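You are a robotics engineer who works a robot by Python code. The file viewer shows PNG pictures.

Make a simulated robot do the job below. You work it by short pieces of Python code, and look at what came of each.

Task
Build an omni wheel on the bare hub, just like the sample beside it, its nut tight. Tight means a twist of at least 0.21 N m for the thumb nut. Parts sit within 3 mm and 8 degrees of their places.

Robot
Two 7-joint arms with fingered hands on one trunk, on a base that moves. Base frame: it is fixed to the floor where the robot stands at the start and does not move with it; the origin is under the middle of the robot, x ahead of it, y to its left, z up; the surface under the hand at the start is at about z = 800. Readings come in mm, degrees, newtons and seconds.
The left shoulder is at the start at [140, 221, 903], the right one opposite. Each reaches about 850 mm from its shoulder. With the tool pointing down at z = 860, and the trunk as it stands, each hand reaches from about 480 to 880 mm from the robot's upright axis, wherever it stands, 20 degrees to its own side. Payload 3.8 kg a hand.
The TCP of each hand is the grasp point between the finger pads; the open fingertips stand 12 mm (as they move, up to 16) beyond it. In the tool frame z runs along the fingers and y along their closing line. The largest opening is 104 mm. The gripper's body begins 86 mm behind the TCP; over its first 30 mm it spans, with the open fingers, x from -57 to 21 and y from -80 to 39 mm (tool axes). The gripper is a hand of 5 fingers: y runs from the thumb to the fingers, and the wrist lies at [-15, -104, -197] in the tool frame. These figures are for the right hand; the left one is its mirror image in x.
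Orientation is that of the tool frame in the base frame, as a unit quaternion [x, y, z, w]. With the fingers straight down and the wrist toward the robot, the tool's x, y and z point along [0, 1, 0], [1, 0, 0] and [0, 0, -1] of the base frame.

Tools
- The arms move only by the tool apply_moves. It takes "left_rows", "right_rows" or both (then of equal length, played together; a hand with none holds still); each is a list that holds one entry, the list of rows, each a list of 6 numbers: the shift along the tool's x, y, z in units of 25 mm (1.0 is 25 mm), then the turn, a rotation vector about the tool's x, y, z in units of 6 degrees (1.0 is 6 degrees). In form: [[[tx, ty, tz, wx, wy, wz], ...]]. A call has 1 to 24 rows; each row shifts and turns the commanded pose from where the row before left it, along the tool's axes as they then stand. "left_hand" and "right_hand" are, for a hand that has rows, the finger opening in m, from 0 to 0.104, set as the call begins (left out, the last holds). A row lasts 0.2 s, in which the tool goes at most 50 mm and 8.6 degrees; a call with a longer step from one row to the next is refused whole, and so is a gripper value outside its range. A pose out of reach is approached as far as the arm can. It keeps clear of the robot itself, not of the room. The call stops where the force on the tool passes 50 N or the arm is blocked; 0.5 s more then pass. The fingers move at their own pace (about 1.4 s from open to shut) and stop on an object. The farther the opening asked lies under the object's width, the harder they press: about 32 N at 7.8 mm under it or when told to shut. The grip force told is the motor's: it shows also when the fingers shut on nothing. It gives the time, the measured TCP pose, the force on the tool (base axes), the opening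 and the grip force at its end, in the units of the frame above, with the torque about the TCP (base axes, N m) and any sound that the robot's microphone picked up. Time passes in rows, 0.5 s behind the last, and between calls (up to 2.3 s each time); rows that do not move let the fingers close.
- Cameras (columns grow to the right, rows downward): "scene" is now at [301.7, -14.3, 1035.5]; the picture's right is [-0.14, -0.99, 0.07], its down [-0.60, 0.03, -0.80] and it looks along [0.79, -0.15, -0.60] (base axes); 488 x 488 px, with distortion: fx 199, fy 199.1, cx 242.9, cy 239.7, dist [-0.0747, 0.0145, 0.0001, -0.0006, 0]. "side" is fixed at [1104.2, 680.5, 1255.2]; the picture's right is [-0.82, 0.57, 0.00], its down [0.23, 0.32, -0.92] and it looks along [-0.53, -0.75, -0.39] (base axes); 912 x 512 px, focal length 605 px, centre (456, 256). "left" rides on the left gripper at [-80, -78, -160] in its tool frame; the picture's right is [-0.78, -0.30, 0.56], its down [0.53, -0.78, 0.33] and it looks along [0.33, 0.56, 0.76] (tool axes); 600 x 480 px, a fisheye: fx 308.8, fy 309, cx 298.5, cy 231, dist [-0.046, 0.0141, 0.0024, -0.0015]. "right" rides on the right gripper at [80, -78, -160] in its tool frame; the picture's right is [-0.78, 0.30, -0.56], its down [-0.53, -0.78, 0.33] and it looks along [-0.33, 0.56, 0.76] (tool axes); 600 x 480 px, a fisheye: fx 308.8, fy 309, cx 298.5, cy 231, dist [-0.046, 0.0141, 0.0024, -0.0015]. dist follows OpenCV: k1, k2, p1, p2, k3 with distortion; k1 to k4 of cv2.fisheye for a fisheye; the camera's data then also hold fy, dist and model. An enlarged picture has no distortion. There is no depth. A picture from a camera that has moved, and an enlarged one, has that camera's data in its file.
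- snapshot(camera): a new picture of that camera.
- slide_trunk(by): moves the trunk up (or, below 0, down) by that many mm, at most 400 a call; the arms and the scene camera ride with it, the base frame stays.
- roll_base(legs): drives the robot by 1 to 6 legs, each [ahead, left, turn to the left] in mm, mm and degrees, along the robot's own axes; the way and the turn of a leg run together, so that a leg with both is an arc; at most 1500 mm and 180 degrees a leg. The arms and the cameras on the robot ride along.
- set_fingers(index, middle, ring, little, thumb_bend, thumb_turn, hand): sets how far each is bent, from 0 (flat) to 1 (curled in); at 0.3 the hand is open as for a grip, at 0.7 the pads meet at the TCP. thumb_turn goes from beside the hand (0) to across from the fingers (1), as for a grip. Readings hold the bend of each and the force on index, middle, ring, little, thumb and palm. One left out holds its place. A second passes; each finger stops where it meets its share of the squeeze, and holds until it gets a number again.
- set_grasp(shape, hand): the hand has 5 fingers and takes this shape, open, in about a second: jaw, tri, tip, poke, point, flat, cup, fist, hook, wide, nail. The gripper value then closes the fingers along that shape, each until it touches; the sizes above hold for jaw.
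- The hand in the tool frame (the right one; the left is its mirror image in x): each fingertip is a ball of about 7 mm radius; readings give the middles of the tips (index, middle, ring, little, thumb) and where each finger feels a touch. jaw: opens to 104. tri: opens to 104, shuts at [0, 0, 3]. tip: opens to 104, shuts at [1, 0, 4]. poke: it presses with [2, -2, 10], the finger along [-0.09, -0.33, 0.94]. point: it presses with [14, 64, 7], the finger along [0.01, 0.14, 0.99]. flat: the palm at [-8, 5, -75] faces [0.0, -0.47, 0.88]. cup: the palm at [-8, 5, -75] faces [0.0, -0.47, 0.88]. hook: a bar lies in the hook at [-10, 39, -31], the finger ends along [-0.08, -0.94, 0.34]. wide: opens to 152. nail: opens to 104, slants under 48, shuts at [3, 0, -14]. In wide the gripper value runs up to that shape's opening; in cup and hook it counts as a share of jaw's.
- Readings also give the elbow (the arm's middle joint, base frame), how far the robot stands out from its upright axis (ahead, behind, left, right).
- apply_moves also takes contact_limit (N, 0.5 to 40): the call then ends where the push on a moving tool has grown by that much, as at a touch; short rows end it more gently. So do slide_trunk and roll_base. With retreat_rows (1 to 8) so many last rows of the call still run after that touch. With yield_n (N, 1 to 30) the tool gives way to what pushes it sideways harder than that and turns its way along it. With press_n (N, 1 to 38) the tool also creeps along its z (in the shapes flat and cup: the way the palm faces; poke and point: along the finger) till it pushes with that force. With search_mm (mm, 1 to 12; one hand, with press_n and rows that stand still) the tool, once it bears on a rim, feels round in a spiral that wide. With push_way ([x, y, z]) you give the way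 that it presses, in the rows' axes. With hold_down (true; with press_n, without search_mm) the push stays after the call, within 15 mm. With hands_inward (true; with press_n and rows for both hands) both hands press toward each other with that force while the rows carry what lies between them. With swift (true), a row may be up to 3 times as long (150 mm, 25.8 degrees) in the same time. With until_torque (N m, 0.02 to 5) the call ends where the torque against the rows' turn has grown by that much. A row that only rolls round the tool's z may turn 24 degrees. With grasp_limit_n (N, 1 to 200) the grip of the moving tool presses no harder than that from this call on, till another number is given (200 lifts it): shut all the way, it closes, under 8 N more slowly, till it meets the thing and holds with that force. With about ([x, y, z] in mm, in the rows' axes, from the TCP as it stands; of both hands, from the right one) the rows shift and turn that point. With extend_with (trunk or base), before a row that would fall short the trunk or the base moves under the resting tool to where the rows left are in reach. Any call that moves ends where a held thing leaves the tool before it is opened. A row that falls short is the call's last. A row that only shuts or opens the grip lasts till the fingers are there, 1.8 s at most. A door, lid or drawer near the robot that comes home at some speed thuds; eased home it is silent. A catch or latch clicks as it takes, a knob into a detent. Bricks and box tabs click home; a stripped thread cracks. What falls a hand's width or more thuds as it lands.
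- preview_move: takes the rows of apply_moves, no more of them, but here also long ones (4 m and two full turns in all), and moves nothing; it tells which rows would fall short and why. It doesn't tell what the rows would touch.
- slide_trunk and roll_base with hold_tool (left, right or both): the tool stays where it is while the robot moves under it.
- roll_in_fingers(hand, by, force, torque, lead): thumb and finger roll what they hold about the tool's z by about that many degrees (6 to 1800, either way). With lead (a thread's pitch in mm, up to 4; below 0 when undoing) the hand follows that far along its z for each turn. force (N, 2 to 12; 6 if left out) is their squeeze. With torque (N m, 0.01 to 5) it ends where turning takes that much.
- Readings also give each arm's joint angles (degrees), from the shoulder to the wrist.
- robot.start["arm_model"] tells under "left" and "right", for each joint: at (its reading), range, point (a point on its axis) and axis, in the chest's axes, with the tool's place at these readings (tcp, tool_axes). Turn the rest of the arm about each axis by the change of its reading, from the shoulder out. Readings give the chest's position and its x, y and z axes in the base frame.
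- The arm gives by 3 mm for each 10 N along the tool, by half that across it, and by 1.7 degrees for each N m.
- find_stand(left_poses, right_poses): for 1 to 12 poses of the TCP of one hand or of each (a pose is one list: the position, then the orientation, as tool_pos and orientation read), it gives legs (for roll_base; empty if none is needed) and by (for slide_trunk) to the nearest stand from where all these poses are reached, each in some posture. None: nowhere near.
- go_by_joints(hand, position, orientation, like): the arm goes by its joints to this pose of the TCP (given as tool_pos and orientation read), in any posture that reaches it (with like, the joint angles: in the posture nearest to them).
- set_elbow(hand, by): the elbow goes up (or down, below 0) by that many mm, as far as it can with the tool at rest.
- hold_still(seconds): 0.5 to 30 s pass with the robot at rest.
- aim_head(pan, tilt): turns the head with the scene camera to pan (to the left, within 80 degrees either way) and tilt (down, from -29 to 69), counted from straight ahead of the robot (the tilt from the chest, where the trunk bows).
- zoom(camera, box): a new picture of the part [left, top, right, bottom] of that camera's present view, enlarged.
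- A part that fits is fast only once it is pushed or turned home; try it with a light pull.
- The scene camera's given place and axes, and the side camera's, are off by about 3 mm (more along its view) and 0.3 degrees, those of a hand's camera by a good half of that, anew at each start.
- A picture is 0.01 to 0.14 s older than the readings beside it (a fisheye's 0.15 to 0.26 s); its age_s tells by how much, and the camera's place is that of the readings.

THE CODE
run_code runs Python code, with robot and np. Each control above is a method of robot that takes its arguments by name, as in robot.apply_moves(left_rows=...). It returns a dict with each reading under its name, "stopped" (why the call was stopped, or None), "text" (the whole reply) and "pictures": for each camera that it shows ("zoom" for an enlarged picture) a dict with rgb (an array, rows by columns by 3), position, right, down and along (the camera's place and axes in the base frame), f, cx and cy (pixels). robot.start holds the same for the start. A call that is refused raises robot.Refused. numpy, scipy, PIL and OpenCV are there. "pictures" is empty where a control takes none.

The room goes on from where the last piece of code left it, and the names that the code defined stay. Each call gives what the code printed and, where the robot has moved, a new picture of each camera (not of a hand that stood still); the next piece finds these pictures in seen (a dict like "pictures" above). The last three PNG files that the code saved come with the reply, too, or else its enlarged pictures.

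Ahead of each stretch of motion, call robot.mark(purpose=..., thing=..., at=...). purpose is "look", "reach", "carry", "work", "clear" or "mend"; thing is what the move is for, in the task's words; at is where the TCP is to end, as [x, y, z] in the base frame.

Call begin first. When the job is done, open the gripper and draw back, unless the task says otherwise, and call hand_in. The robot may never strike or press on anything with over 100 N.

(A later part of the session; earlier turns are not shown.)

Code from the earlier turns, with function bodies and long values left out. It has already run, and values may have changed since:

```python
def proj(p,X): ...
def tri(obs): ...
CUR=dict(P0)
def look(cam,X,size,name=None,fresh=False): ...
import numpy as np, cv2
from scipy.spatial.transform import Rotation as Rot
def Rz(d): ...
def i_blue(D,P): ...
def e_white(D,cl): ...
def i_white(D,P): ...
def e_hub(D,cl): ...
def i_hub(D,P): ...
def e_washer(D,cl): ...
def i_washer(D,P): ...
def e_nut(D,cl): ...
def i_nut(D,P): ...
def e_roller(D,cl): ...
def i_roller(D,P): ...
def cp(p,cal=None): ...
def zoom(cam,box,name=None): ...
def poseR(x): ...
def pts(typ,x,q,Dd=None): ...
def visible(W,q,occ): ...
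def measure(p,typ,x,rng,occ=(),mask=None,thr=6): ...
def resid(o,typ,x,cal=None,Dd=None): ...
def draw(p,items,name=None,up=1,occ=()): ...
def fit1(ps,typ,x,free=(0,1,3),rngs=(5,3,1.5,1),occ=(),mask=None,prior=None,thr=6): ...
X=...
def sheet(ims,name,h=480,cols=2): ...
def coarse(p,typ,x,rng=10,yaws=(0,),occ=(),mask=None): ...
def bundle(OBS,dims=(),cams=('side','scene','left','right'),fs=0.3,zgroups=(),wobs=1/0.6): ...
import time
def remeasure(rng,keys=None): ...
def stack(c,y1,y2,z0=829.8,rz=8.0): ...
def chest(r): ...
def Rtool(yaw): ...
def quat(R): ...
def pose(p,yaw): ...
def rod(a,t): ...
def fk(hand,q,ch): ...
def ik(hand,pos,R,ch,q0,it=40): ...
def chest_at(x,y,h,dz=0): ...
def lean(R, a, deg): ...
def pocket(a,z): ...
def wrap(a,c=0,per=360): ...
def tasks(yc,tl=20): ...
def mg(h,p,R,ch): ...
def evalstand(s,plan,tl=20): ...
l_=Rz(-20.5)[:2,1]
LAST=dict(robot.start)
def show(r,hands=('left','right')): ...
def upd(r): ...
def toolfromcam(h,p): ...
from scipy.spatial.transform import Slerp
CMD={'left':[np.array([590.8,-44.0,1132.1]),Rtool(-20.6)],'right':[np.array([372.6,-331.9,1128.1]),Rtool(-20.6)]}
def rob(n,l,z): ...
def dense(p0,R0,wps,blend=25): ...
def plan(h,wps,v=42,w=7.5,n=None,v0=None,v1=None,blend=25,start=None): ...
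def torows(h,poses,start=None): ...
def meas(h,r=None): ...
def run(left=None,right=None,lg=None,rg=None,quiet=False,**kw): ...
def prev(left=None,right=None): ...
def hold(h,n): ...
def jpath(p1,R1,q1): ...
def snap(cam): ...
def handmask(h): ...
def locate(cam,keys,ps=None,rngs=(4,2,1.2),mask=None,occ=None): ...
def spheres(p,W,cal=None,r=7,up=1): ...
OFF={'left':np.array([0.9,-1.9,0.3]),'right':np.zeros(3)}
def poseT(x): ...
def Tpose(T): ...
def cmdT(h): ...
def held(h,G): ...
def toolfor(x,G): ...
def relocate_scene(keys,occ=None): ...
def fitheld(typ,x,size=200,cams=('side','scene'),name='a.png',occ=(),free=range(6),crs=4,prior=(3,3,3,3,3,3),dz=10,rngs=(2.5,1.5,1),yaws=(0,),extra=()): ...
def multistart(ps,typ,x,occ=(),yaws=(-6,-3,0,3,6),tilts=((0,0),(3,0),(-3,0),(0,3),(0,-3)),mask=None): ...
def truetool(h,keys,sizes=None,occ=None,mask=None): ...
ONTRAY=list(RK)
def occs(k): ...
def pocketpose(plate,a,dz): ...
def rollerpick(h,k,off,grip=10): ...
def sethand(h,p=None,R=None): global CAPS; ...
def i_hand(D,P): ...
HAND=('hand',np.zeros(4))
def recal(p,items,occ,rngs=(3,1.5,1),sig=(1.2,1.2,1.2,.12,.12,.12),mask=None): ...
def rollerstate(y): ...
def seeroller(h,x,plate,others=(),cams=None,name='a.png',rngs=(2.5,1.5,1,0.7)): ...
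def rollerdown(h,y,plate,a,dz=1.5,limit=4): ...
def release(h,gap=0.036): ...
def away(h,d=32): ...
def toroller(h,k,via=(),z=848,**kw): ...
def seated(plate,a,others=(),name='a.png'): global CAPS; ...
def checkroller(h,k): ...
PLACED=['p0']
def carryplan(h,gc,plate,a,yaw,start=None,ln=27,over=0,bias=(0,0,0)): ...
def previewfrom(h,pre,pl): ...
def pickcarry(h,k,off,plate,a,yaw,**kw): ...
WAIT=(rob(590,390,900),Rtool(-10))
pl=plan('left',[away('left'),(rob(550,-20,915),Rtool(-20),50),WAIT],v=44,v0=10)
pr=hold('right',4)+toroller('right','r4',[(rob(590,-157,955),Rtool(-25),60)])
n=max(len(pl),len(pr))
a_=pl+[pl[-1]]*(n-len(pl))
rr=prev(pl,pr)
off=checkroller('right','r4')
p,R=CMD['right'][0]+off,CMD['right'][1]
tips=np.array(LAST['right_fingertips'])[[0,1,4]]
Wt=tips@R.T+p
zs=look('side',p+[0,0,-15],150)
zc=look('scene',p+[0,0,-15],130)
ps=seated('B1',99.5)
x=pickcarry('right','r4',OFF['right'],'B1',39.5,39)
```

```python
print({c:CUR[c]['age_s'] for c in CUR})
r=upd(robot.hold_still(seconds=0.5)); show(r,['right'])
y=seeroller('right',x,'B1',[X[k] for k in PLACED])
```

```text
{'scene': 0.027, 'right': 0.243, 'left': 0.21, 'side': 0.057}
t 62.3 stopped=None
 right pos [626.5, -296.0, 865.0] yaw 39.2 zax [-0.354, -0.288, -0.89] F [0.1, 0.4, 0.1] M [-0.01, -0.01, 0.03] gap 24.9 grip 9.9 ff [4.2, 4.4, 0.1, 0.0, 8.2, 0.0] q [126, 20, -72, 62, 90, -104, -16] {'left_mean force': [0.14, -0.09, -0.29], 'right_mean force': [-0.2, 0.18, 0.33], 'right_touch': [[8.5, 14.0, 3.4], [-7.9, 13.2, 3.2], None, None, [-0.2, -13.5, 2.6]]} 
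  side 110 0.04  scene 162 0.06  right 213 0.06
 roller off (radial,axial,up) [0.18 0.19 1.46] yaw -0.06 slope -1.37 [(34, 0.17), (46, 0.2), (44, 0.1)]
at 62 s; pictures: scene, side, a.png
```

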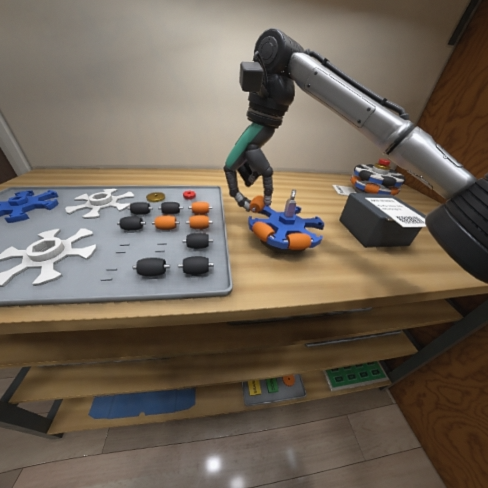

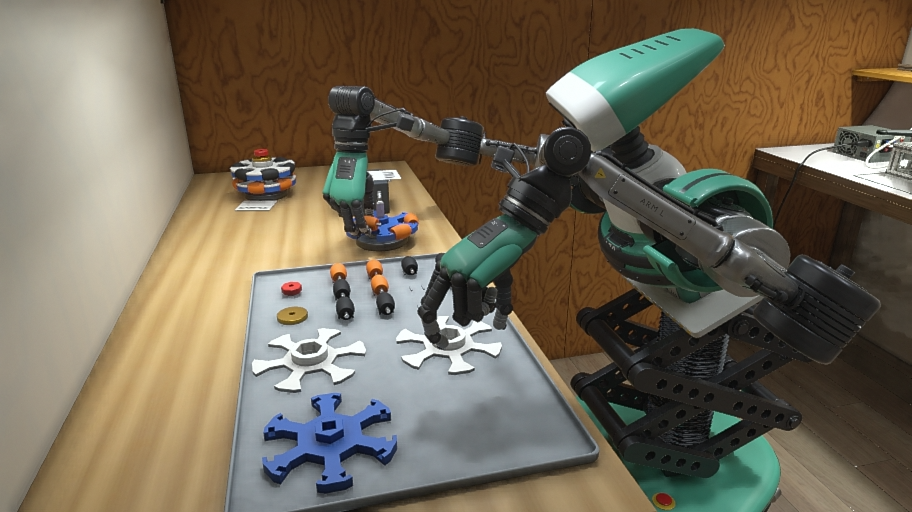

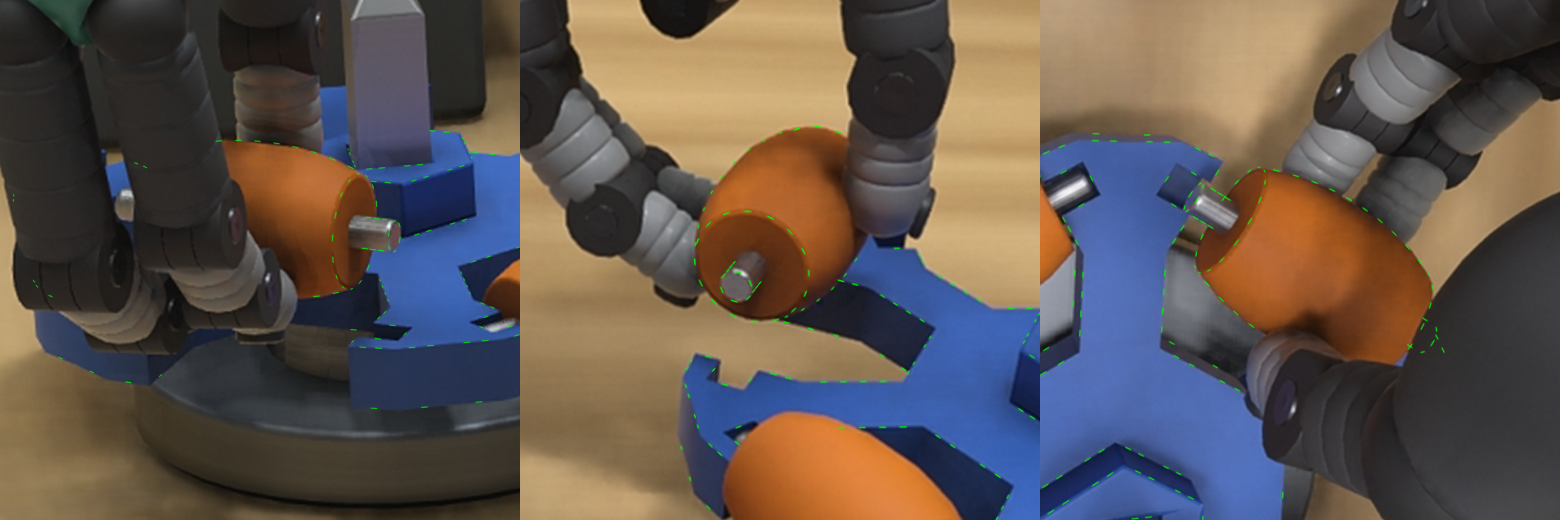

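```python
_plan=plan
def plan(h,wps,still=1,**kw):
    pl=_plan(h,wps,**kw); return pl+[pl[-1]]*still
def rollerdown(h,y,plate,a,dz=2.2,limit=4):
    c,ax=rollerstate(y); tgt,a=pocketpose(plate,a,0); want=Rz(a)[:,1]
    v=np.cross(ax,want); dR=Rot.from_rotvec(v).as_matrix(); p0,R0=CMD[h]; R1=dR@R0; arm=dR@(p0-c); z0=c[2]-tgt[2]
    zs_=[z for z in (19,15.5,12,8.5,5) if dz+1<z<z0-1.5]+[dz,dz]
    pl=[(tgt+[0,0,z]+arm,R1) for z in zs_]
    r=run(**{h:pl},contact_limit=limit,quiet=True); print('down: stopped',r['stopped'],'F',r[h+'_force'],'ff',r[h+'_finger forces'],'meas-cmd',meas(h)[0]-pl[-1][0])
    return np.r_[tgt+[0,0,dz],a,0,0],r
x,r=rollerdown('right',y,'B1',39.5)
y=seeroller('right',x,'B1',[X[k] for k in PLACED],rngs=(1.5,1,0.7))
```

```text
down: stopped None F [-1.4, -1.0, 1.1] ff [3.8, 4.4, 0.1, 0.1, 9.0, 0.1] meas-cmd [-0.24 -1.26 -0.62]
  side 115 0.04  scene 147 0.06  right 202 0.06
 roller off (radial,axial,up) [ 0.75  0.41 -0.77] yaw 0.26 slope 0.82 [(23, 0.09), (22, 0.17), (33, 0.18)]
at 64 s; pictures: scene, right, side, a.png
```

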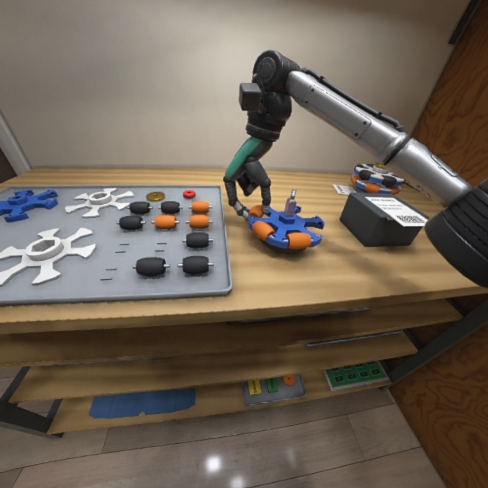

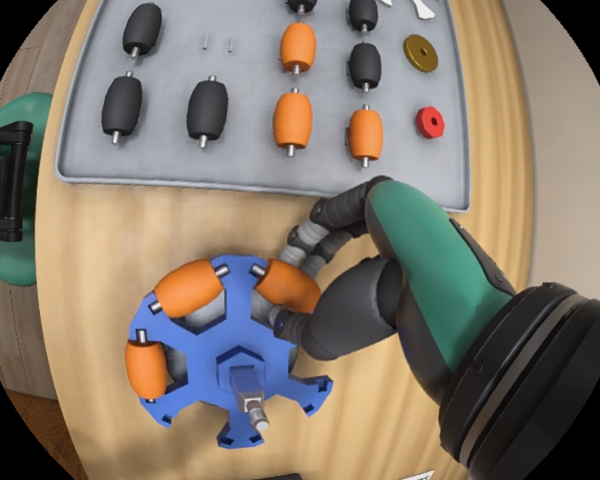

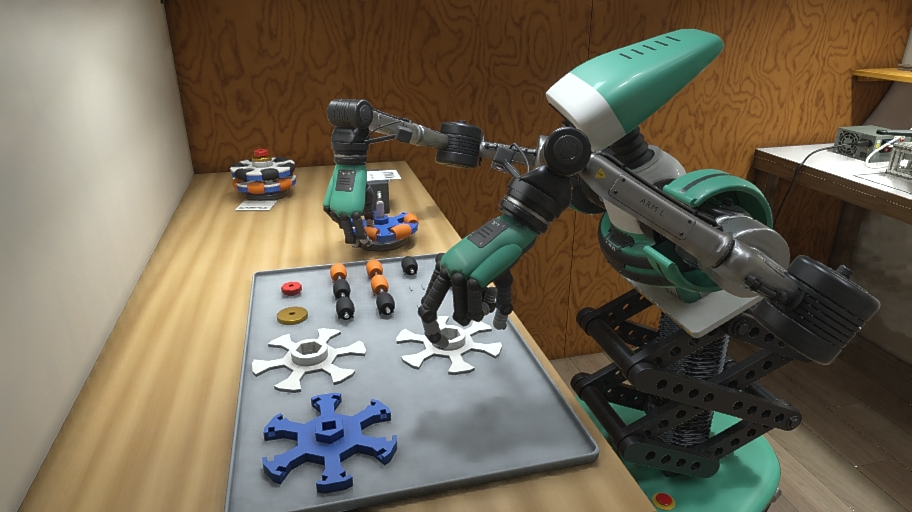

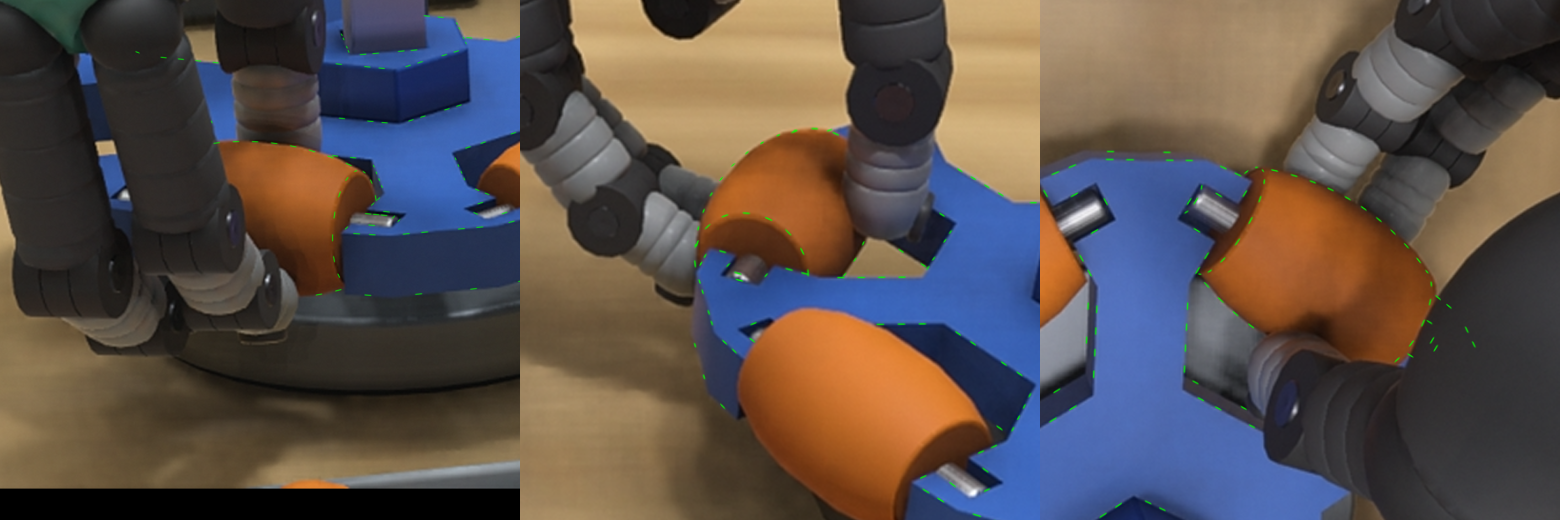

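```python
def placed(plate,a):
    t,a=pocketpose(plate,a,0); k='p%d'%len(PLACED); X[k]=('roller',np.r_[t,a,0,0]); PLACED.append(k)
def checkroller(h,k):
    sethand(h); near=sorted(ONTRAY+[j for j in('washer','nut','w2') if j in X],key=lambda j:np.linalg.norm(X[j][1][:2]-X[k][1][:2]))[:6]
    p,R,c,ps=truetool(h,near,occ=[X[j] for j in ONTRAY]+[HAND])
    q=cp(ps[0],c); q['cam']='none'; y,i=fit1([q],'roller',X[k][1],rngs=(3,1.5,1),occ=[HAND]); print(k,'seen by hand camera off by',y-X[k][1],i)
    return p-CMD[h][0],(np.abs(y-X[k][1]).max()<1.2 and i[0]>25 and i[1]<0.25)
ZB={'left':0.0,'right':0.8}
def fetch(h,k,plate,a,yaw,via,**kw):
    pl=toroller(h,k,via); rr=prev(**{h:pl})
    if 'every row' not in rr['text']: return None
    robot.mark(purpose='reach',thing='roller',at=X[k][1][:3].round().tolist())
    r=run(**{h:pl},quiet=True); print('hover',r['stopped'],r[h+'_force'],r[h+'_finger_gap'],meas(h)[0]-CMD[h][0])
    if r['stopped']: return None
    off,ok=checkroller(h,k)
    if not ok or np.abs(off).max()>3.5: print('check failed'); return None
    return pickcarry(h,k,off+[0,0,ZB[h]],plate,a,yaw,**kw)
release('right'); placed('B1',39.5)
x=fetch('right','r7','B1',-20.5,-20,[away('right')])
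if x is not None: y=seeroller('right',x,'B1',[X[k] for k in PLACED])
```

```text
open 36.1 F [0.9, 1.0, 0.7] ff [0.0, 0.0, 0.0, 0.0, 0.0, 0.0] None
14 every row is in reach
right fingertips at the last pose, as now bent (base frame): [[719.0, -128.0, 844.0], [713.0, -144.0, 844.0], [678.0, -149.0, 906.0], [671.0, -158.0, 912.0], [669.0, -119.0, 845.0]]
hover None [0.7, 0.7, 0.8] 36.4 [ 1.73 -1.61  0.9 ]
right true-cmd [ 0.93 -1.64 -1.13] [ 0.01 -0.22 -0.08] fit 164 0.13
r7 seen by hand camera off by [0.04 0.1  0.   0.08] (51, 0.12)
13 every row is in reach
right fingertips at the last pose, as now bent (base frame): [[657.0, -354.0, 849.0], [651.0, -370.0, 849.0], [643.0, -385.0, 916.0], [641.0, -396.0, 923.0], [613.0, -347.0, 872.0]]
down F [0.1, -0.1, 0.1] [0.0, 0.0, 0.1, 0.1, 0.0, 0.1] None
grip 24.8 [1.7, 3.3, 0.0, 0.0, 4.1, 0.0] [[7.7, 13.1, 4.3], [-7.7, 12.8, 4.4], None, None, [-0.2, -14.3, 2.4]]
t 73.5 stopped=None
 right pos [635.4, -357.5, 864.7] yaw -20.7 zax [-0.424, 0.161, -0.891] F [0.4, 0.7, -0.4] M [0.05, 0.0, 0.04] gap 23.0 grip 9.5 ff [4.0, 4.7, 0.0, 0.0, 8.5, 0.0] q [129, 26, -76, 59, 84, -103, 33] {'right_touch': [[7.7, 12.3, 3.2], [-8.2, 12.9, 3.7], None, None, [0.3, -15.1, 3.5]], "right joints allow a turn about the tool's z of": [60.0, -60.0]} 
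   right rows 12 meas-cmd [ 0.57 -2.61  1.31] [ 0.04 -0.07 -0.03] tips [[8.4, 17.1, 3.0], [-9.2, 17.2, 3.4], [-0.2, -20.9, 3.1]]
  side 169 0.05  scene 194 0.04  right 206 0.07
 roller off (radial,axial,up) [-0.96 -1.13  1.83] yaw -1.88 slope -0.29 [(39, 0.12), (42, 0.15), (40, 0.1)]
at 74 s; pictures: scene, right, side, a.png
```

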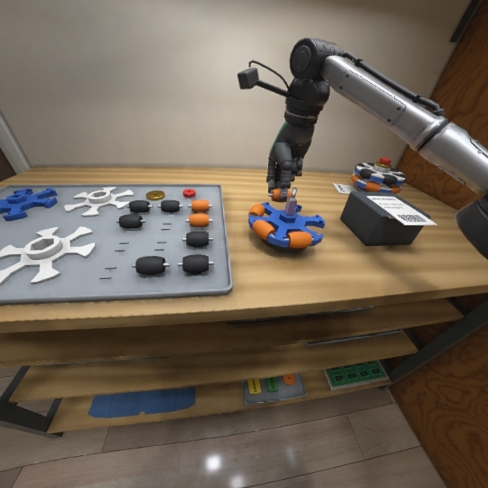

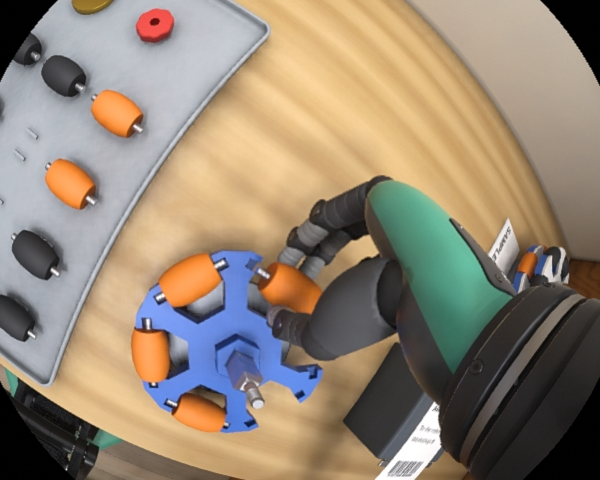

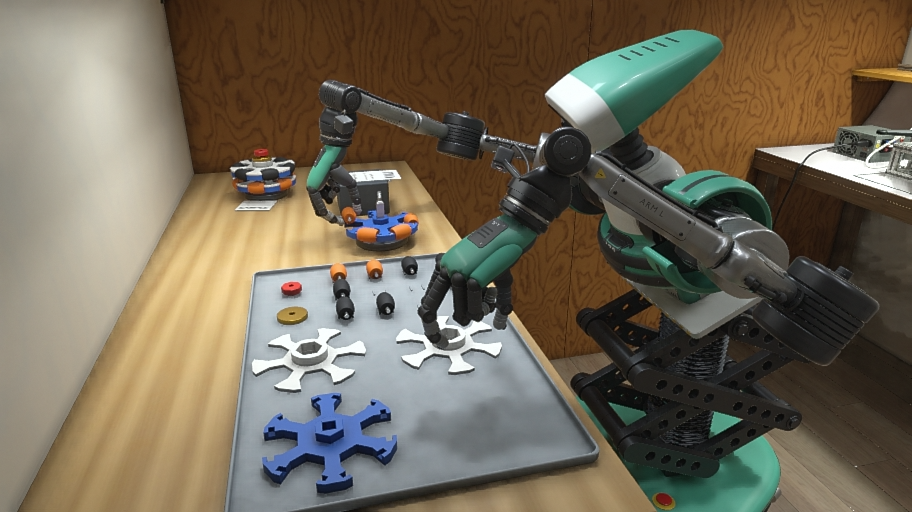

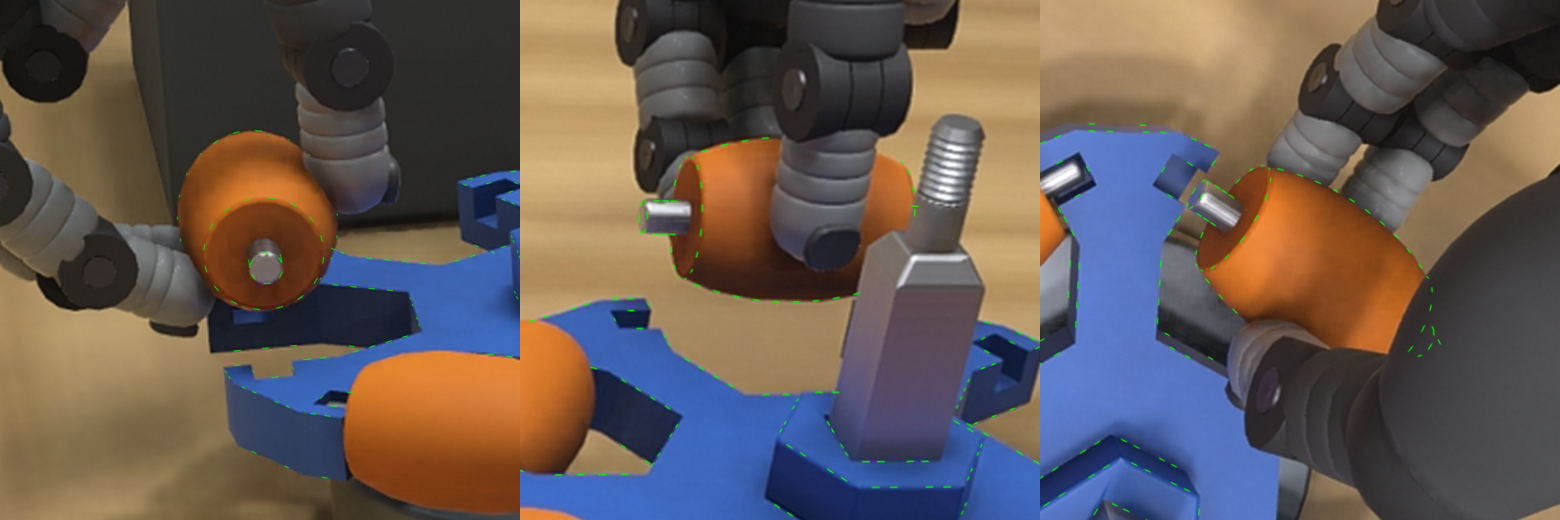

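```python
x,r=rollerdown('right',y,'B1',-20.5)
y=seeroller('right',x,'B1',[X[k] for k in PLACED],rngs=(1.5,1,0.7))
```

```text
down: stopped None F [-0.4, 0.4, -1.3] ff [3.3, 5.9, 0.0, 0.0, 9.1, 0.0] meas-cmd [-0.57 -0.09  1.03]
  side 162 0.05  scene 191 0.06  right 195 0.06
 roller off (radial,axial,up) [-0.07  0.2  -0.74] yaw -0.08 slope -0.44 [(18, 0.27), (17, 0.2), (25, 0.13)]
at 75 s; pictures: scene, right, side, a.png
```

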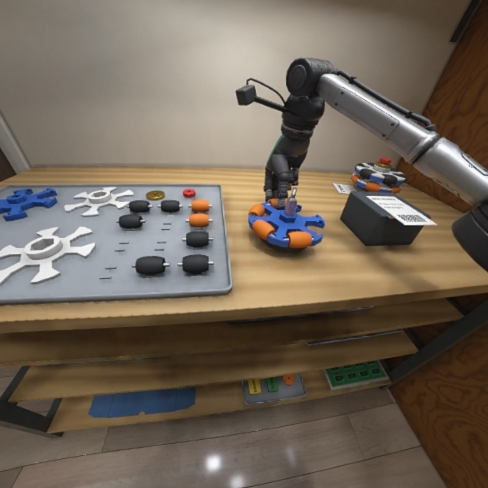

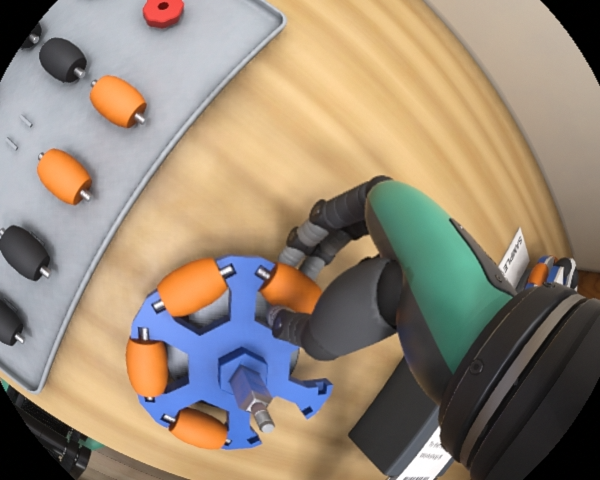

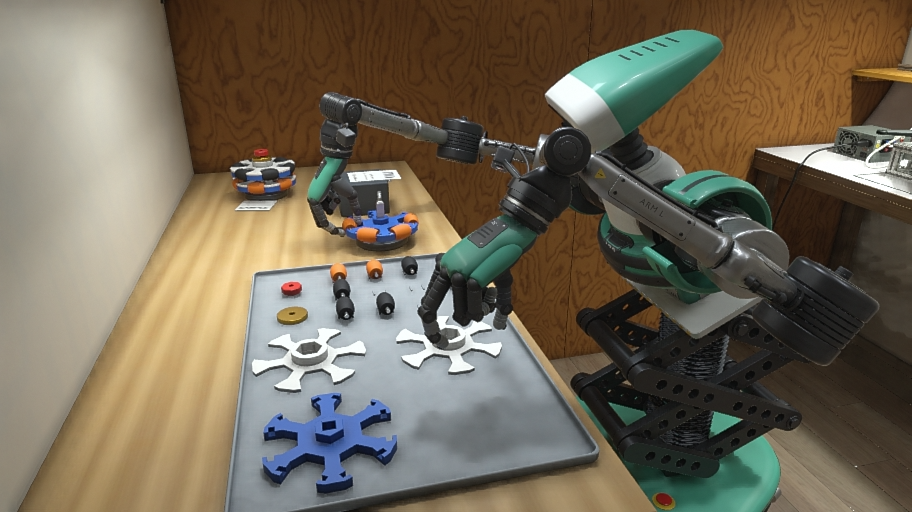

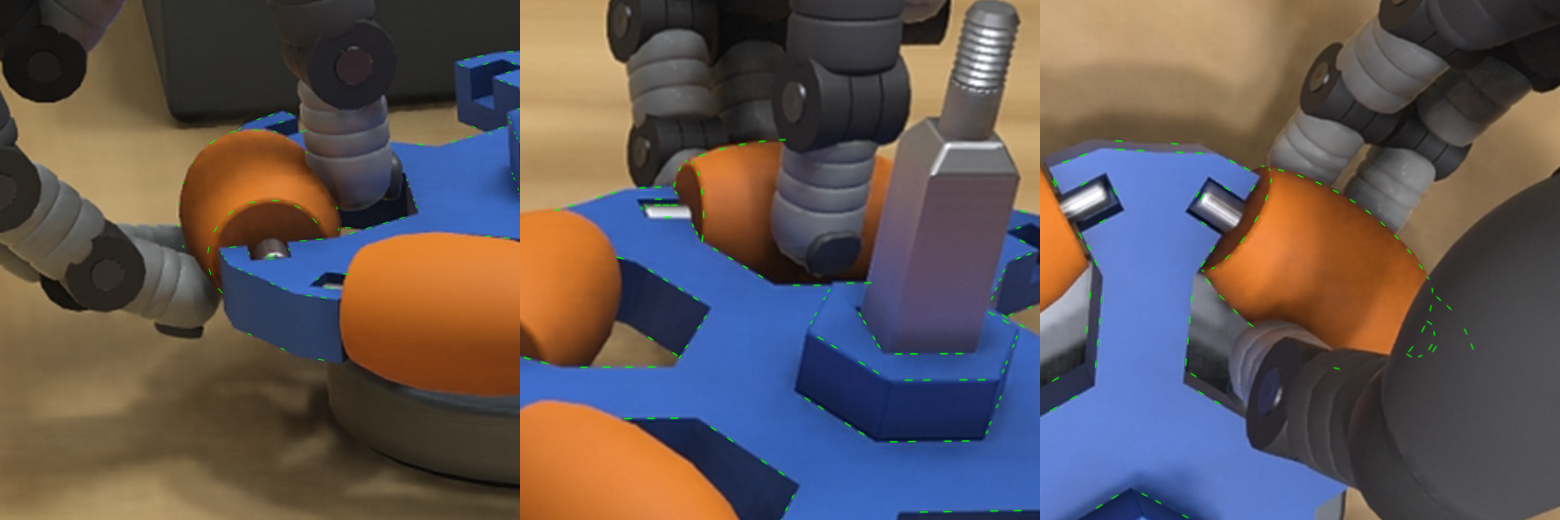

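```python
release('right'); placed('B1',-20.5)
x=fetch('right','r11','B1',-80.5,-80,[away('right')],over=0.55)
if x is not None: y=seeroller('right',x,'B1',[X[k] for k in PLACED])
```

```text
open 36.4 F [0.5, -0.4, 0.6] ff [0.0, 0.0, 0.1, 0.0, 0.0, 0.0] None
9 every row is in reach
right fingertips at the last pose, as now bent (base frame): [[754.0, -211.0, 844.0], [748.0, -227.0, 844.0], [712.0, -232.0, 905.0], [708.0, -243.0, 912.0], [703.0, -202.0, 845.0]]
hover None [-0.6, 0.3, -0.2] 37.0 [0.39 1.53 0.5 ]
right true-cmd [ 0.63  0.25 -1.19] [-0.09 -0.1   0.15] fit 315 0.15
r11 seen by hand camera off by [ 0.03 -0.1   0.   -0.14] (50, 0.11)
17 every row is in reach
right fingertips at the last pose, as now bent (base frame): [[598.0, -415.0, 849.0], [581.0, -418.0, 849.0], [564.0, -419.0, 917.0], [554.0, -423.0, 922.0], [582.0, -372.0, 873.0]]
down F [-0.3, 0.6, -0.8] [0.0, 0.0, 0.0, 0.1, 0.0, 0.0] None
grip 25.8 [4.1, 4.0, 0.0, 0.0, 7.9, 0.0] [[8.4, 13.3, 4.0], [-8.6, 13.4, 3.4], None, None, [0.4, -13.7, 1.7]]
t 85.2 stopped=None
 right pos [586.2, -398.1, 865.3] yaw -80.8 zax [-0.073, 0.45, -0.89] F [0.5, 0.3, -0.4] M [0.02, 0.01, 0.0] gap 25.2 grip 9.7 ff [4.0, 3.7, 0.0, 0.1, 7.6, 0.1] q [139, 40, -92, 75, 94, -106, 95] {'right_touch': [[7.4, 13.3, 3.7], [-7.3, 13.3, 2.8], None, None, [0.1, -13.5, 2.1]], "right joints allow a turn about the tool's z of": [40.0, -160.0]} 
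   right rows 16 meas-cmd [ 0.24 -1.72  2.28] [ 0.15  0.04 -0.11] tips [[8.4, 17.6, 4.8], [-7.9, 17.9, 3.3], [-0.2, -19.0, 2.1]]
  side 185 0.05  scene 194 0.05  right 108 0.18
 roller off (radial,axial,up) [ 0.23 -0.44  1.24] yaw 1.46 slope -2.01 [(26, 0.29), (31, 0.13), (25, 0.27)]
at 85 s; pictures: scene, right, side, a.png
```

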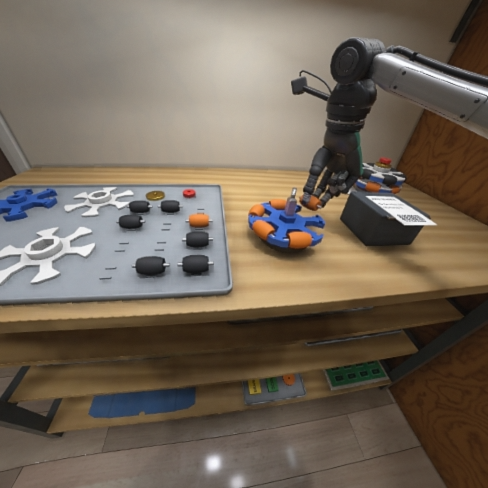

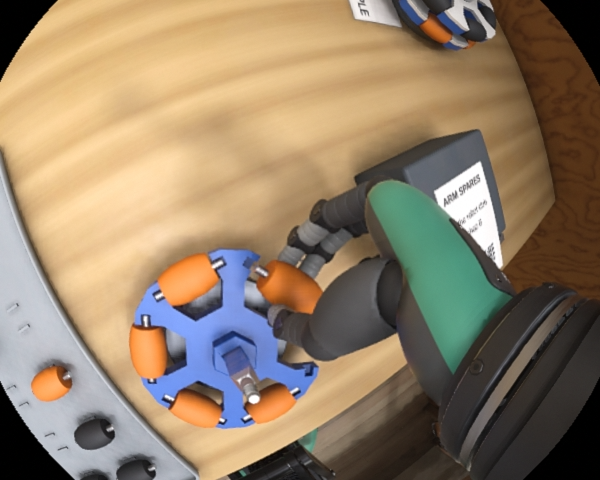

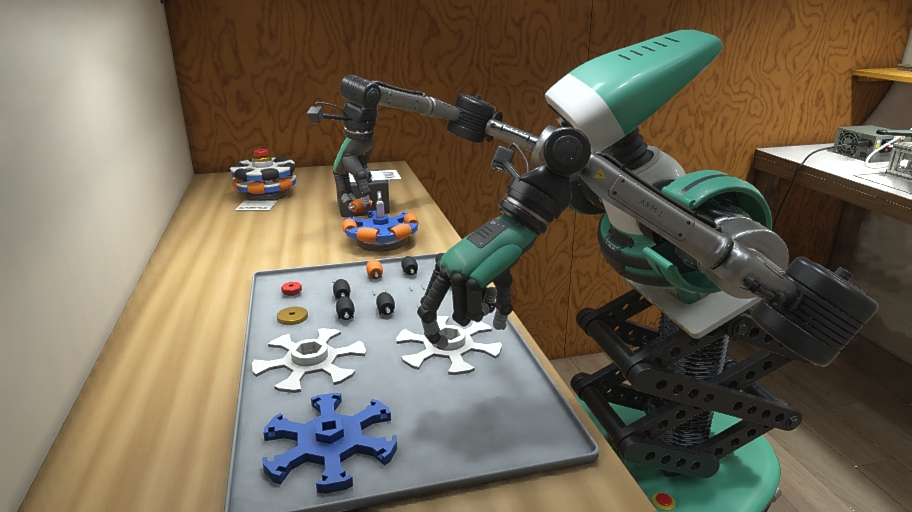

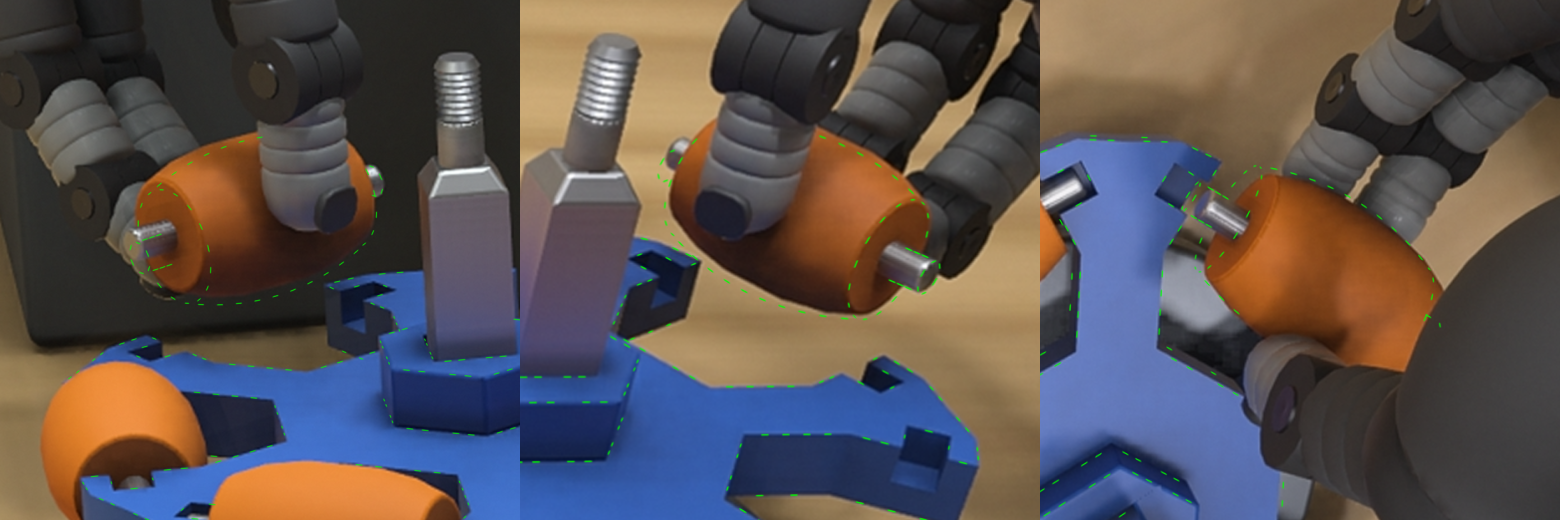

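```python
def inl(ps,typ,y,occ,tol=0.25,thr=4):
    return [int((abs(resid(o,typ,y))<tol).sum()) if o is not None else 0 for o in [measure(p,typ,y,1,occ,thr=thr) for p in ps]]
def recal2(p,item,occ):
    if p['cam']=='side': return recal(p,[item],occ,sig=(.3,.3,.3,.01,.01,.01),rngs=(1.5,1))
    typ,x=item; y=coarse(p,typ,x.copy(),5,occ=occ); q=cp(p); d=x[:3]-y[:3]; d-=q['along']*0
    v=(x[:3]-q['position']); v/=np.linalg.norm(v); d-=v*(d@v); q['position']=q['position']+d; q['cam']='none'
    return recal(q,[item],occ,rngs=(2.5,1.5,1))
def seeroller(h,x,plate,others=(),cams=None,name='a.png',rngs=(2.5,1.5,1,0.7),multi=True):
    cams=cams or ('side','scene',h); sethand(h); ps=[]; pl_=X[plate]; base=[pl_,X['hub']]+list(others); occ=base+[HAND]
    for c in cams:
        snap(c); mid=(x[:3]*2+pl_[1][:3]+[0,0,8])/3
        p=look(c,mid,{'side':210,'scene':170}.get(c,150)); q,n,e=recal2(p,pl_,base[1:]+[HAND,('roller',x)])
        ps.append(q); print(' ',c,n,e,end='')
    starts=[x]; Rl=Rz(x[3])
    if multi:
        ys=[coarse(p,'roller',x.copy(),4.5,occ=occ) for p in ps]; rays=[(cp(p),proj(cp(p),a[:3])[0]) for p,a in zip(ps,ys)]
        for sub in ([0,1,2],[0,1],[0,2],[1,2]):
            if max(sub)<len(ps):
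                s=x.copy(); s[:3]=tri([rays[i] for i in sub])[0]
                if np.linalg.norm(s[:3]-x[:3])<8 and min(np.linalg.norm(s[:3]-t[:3]) for t in starts)>0.7: starts.append(s)
    res=[]
    for s in starts:
        y,i=fit1(ps,'roller',s,free=range(6),rngs=rngs,occ=occ,prior=[2,2,2,3,3,3],thr=4); res.append((inl(ps,'roller',y,occ),y))
    per,y=max(res,key=lambda a:sum(a[0]))
    c,ax=rollerstate(y); al=Rl.T@ax
    print('\n roller off (radial,axial,up)',Rl.T@(c-x[:3]),'yaw %.2f slope %.2f'%(np.degrees(-al[0]),np.degrees(al[2])),per,[sum(a[0]) for a in res])
    if name:
        ims=[]
        for p in ps:
            im=draw(p,[('roller',y),pl_],occ=base[1:]+[HAND],up=2); u=(proj(cp(p),c+[0,0,-8])[0]*2).astype(int); w=int(2*48*p['f']/np.linalg.norm(p['position']-c))
            im=np.pad(im,((w,w),(w,w),(0,0))); ims.append(cv2.resize(im[u[1]:u[1]+2*w,u[0]:u[0]+2*w],(520,520),interpolation=cv2.INTER_AREA))
        sheet(ims,name,h=520,cols=3)
    return y
t0=time.time(); y=seeroller('right',x,'B1',[X[k] for k in PLACED]); print(time.time()-t0)
```

```text
side 185 0.05  scene 194 0.06  right 190 0.06
 roller off (radial,axial,up) [ 0.71 -0.38  2.44] yaw 0.25 slope 0.54 [39, 36, 11] [46, 86, 86]
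7.487896919250488
at 85 s; pictures: a.png
```

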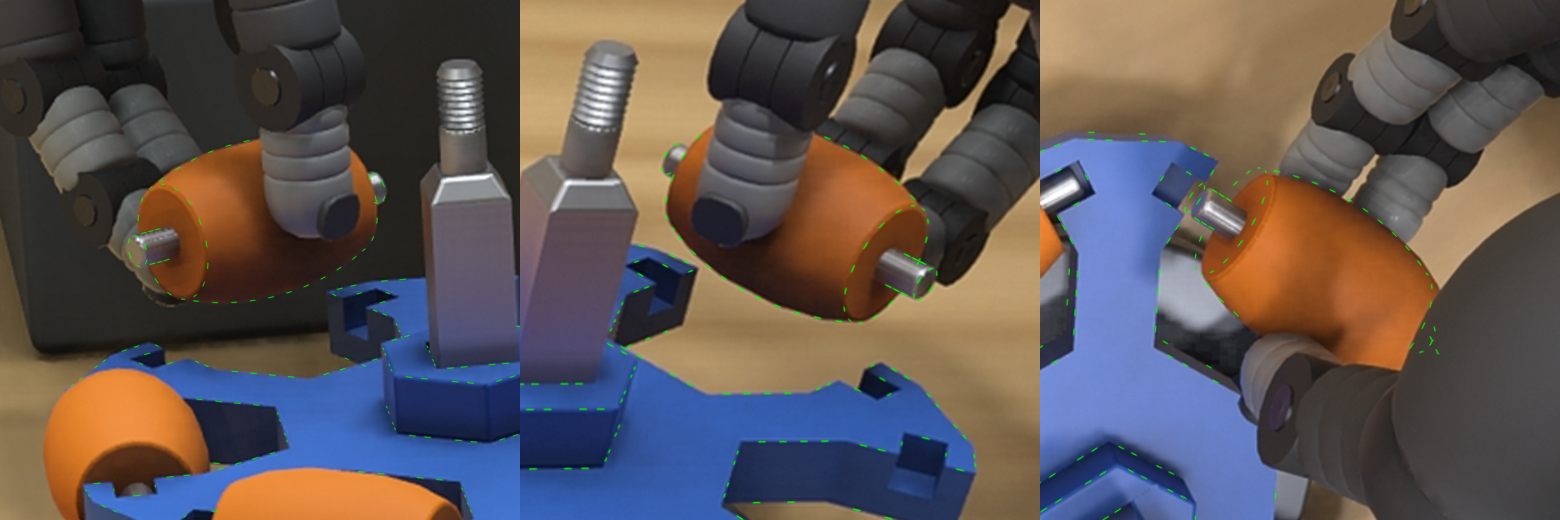

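```python
def settle(): return upd(robot.hold_still(seconds=0.5))
settle(); y0=y; y=seeroller('right',x,'B1',[X[k] for k in PLACED],name='b.png')
if np.linalg.norm(y[:3]-y0[:3])<1.0:
    x,r=rollerdown('right',y,'B1',-80.5)
    y=seeroller('right',x,'B1',[X[k] for k in PLACED],rngs=(1.5,1,0.7),multi=False)
```

```text
side 185 0.05  scene 194 0.06  right 193 0.06
 roller off (radial,axial,up) [ 0.73 -0.41  2.6 ] yaw -0.45 slope 0.47 [38, 31, 32] [99, 101]
down: stopped None F [-0.1, 0.1, 0.9] ff [3.8, 4.1, 0.1, 0.1, 8.1, 0.0] meas-cmd [ 0.55 -1.21 -0.21]
  side 180 0.05  scene 188 0.06  right 179 0.07
 roller off (radial,axial,up) [-0.37 -0.24 -0.28] yaw -0.01 slope -2.12 [11, 7, 19] [37]
at 87 s; pictures: scene, right, side, b.png, a.png
```

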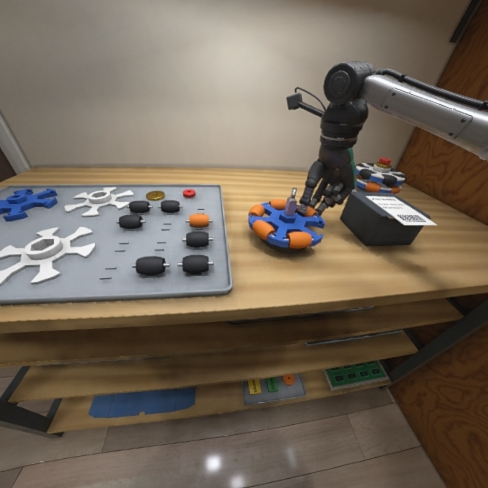

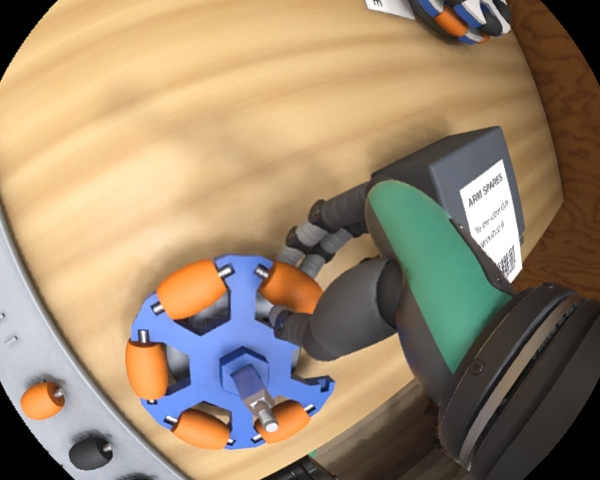

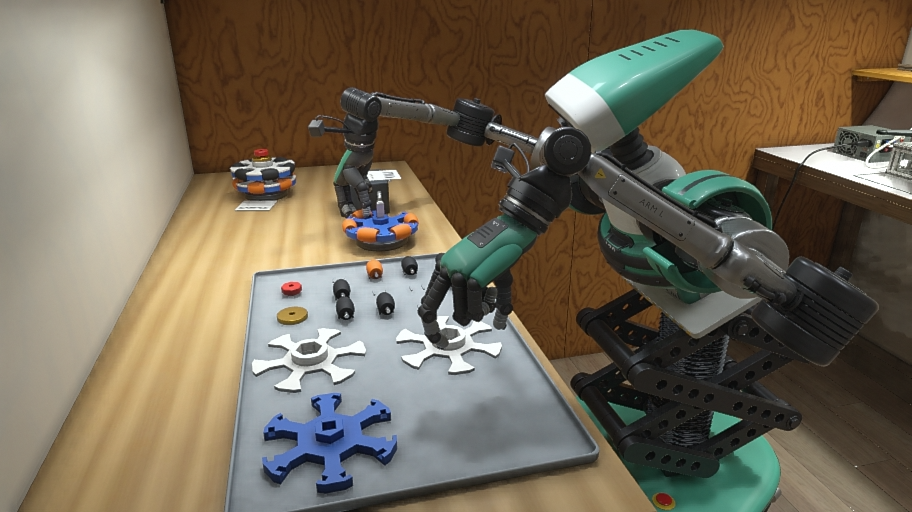

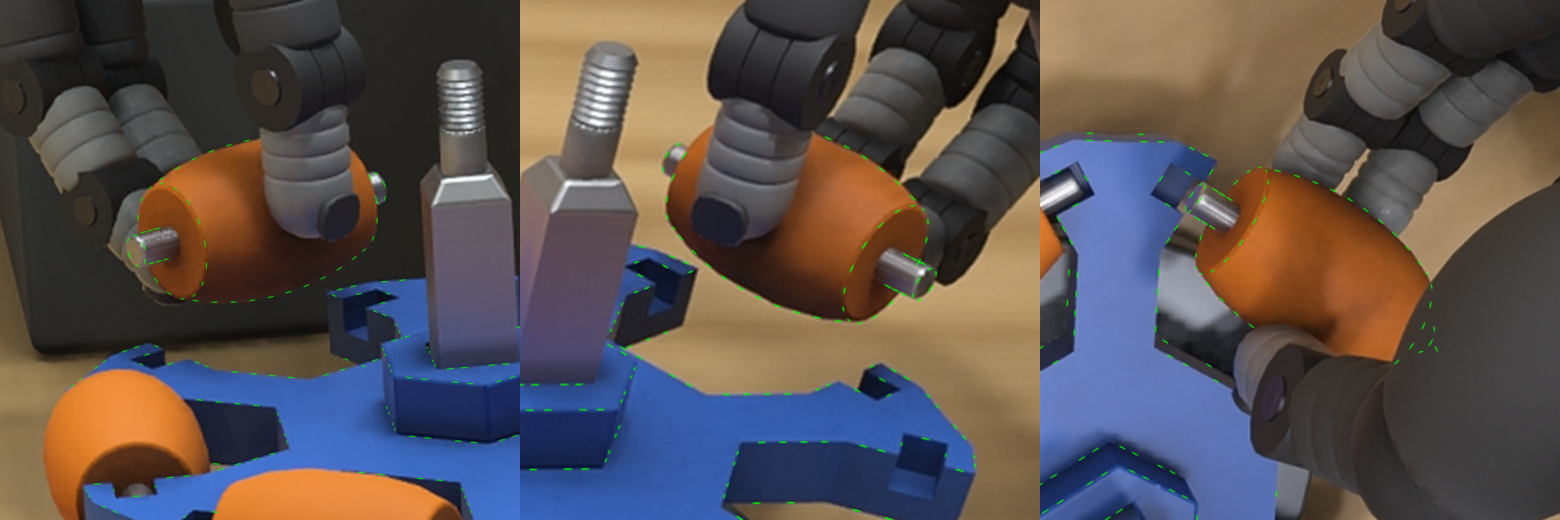

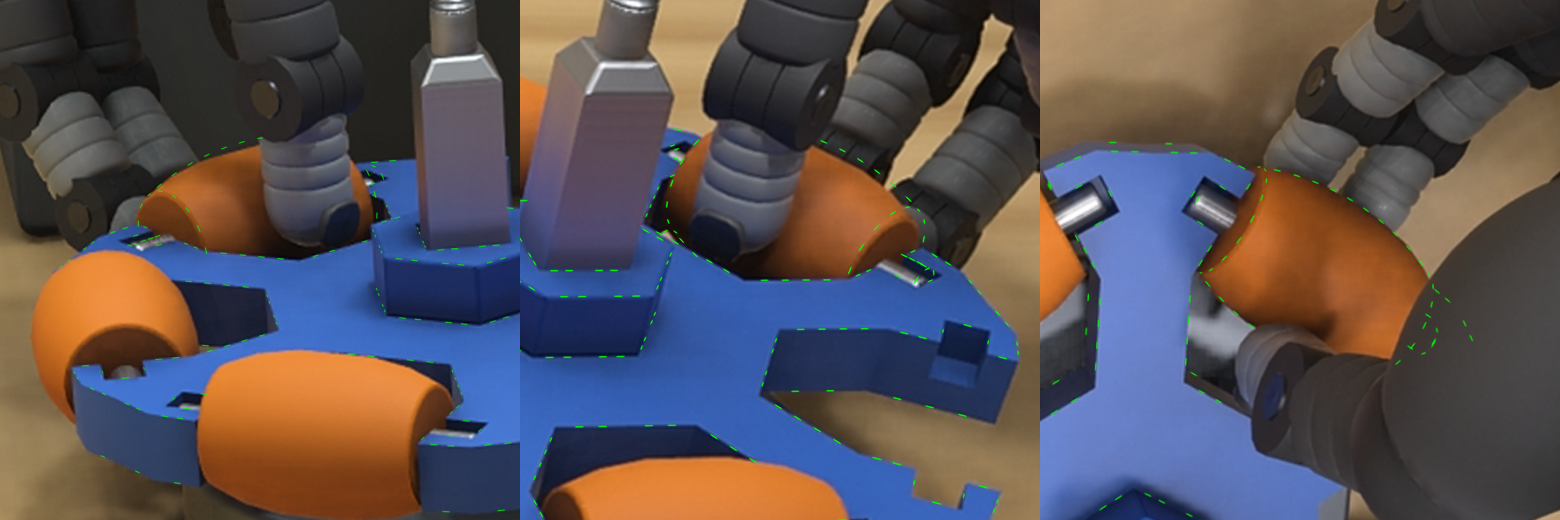

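```python
def overback(h,k,z=938):
    a_=away(h); t=X[k][1]; p0,R0=CMD[h]; mid=np.r_[(a_[0]+(t[:3]-a_[0])*0.5)[:2],z]
    return [a_,(np.r_[a_[0][:2],z],R0,22),(mid,Slerp([0,1],Rot.from_matrix([R0,Rtool(t[3])]))(0.65).as_matrix(),40)]
_cp=carryplan
def carryplan(*a,**k):
    pl,x=_cp(*a,**k); return pl+[pl[-1]],x
release('right'); placed('B1',-80.5)
x=fetch('right','r8','B1',-140.5,39,overback('right','r8'),over=0.55)
if x is not None: y=seeroller('right',x,'B1',[X[k] for k in PLACED])
```

```text
open 36.2 F [-1.0, 0.5, 0.5] ff [0.0, 0.1, 0.1, 0.0, 0.0, 0.0] None
16 every row is in reach
right fingertips at the last pose, as now bent (base frame): [[695.0, -191.0, 845.0], [689.0, -205.0, 845.0], [654.0, -210.0, 906.0], [649.0, -221.0, 913.0], [645.0, -180.0, 846.0]]
hover None [-0.3, 0.5, -0.6] 36.6 [ 0.16 -0.55  0.8 ]
right true-cmd [-0.18 -1.25  3.09] [-0.26 -0.1  -0.16] fit 314 0.15
r8 seen by hand camera off by [-0.02 -0.02  0.   -0.2 ] (51, 0.12)
18 every row is in reach
right fingertips at the last pose, as now bent (base frame): [[541.0, -351.0, 867.0], [551.0, -363.0, 867.0], [519.0, -411.0, 906.0], [523.0, -423.0, 911.0], [511.0, -386.0, 845.0]]
down F [-0.1, -0.1, 0.1] [0.0, 0.0, 0.1, 0.1, 0.1, 0.1] None
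grip 22.8 [4.1, 4.3, 0.0, 0.0, 8.3, 0.0] [[7.4, 12.0, 1.9], [-7.6, 11.9, 1.8], None, None, [0.2, -15.1, 1.3]]
t 98.6 stopped=None
 right pos [528.6, -372.5, 860.3] yaw 39.4 zax [0.35, 0.291, -0.89] F [-0.4, 1.2, 0.4] M [0.02, 0.01, -0.02] gap 20.4 grip 10.6 ff [4.0, 4.3, 0.0, 0.0, 8.8, 0.0] q [111, 80, -70, 109, 131, -50, -40] {'left_mean force': [0.39, -0.08, -0.08], 'right_mean force': [-0.5, -0.06, 0.13], 'right_touch': [[7.9, 11.8, 3.3], [-6.8, 12.4, 2.1], None, None, [1.4, -13.9, 2.9]], "right joints allow a turn about the tool's z of": [190.0, -150.0]} 
   right rows 17 meas-cmd [ 0.75 -0.45  1.27] [0.13 0.02 0.16] tips [[9.0, 17.2, 3.6], [-8.0, 16.5, 4.5], [0.5, -20.4, 3.4]]
  side 177 0.05  scene 155 0.06  right 114 0.08
 roller off (radial,axial,up) [-0.42 -0.46 -0.19] yaw -1.07 slope 0.60 [25, 23, 29] [77, 75]
at 99 s; pictures: scene, right, side, a.png
```

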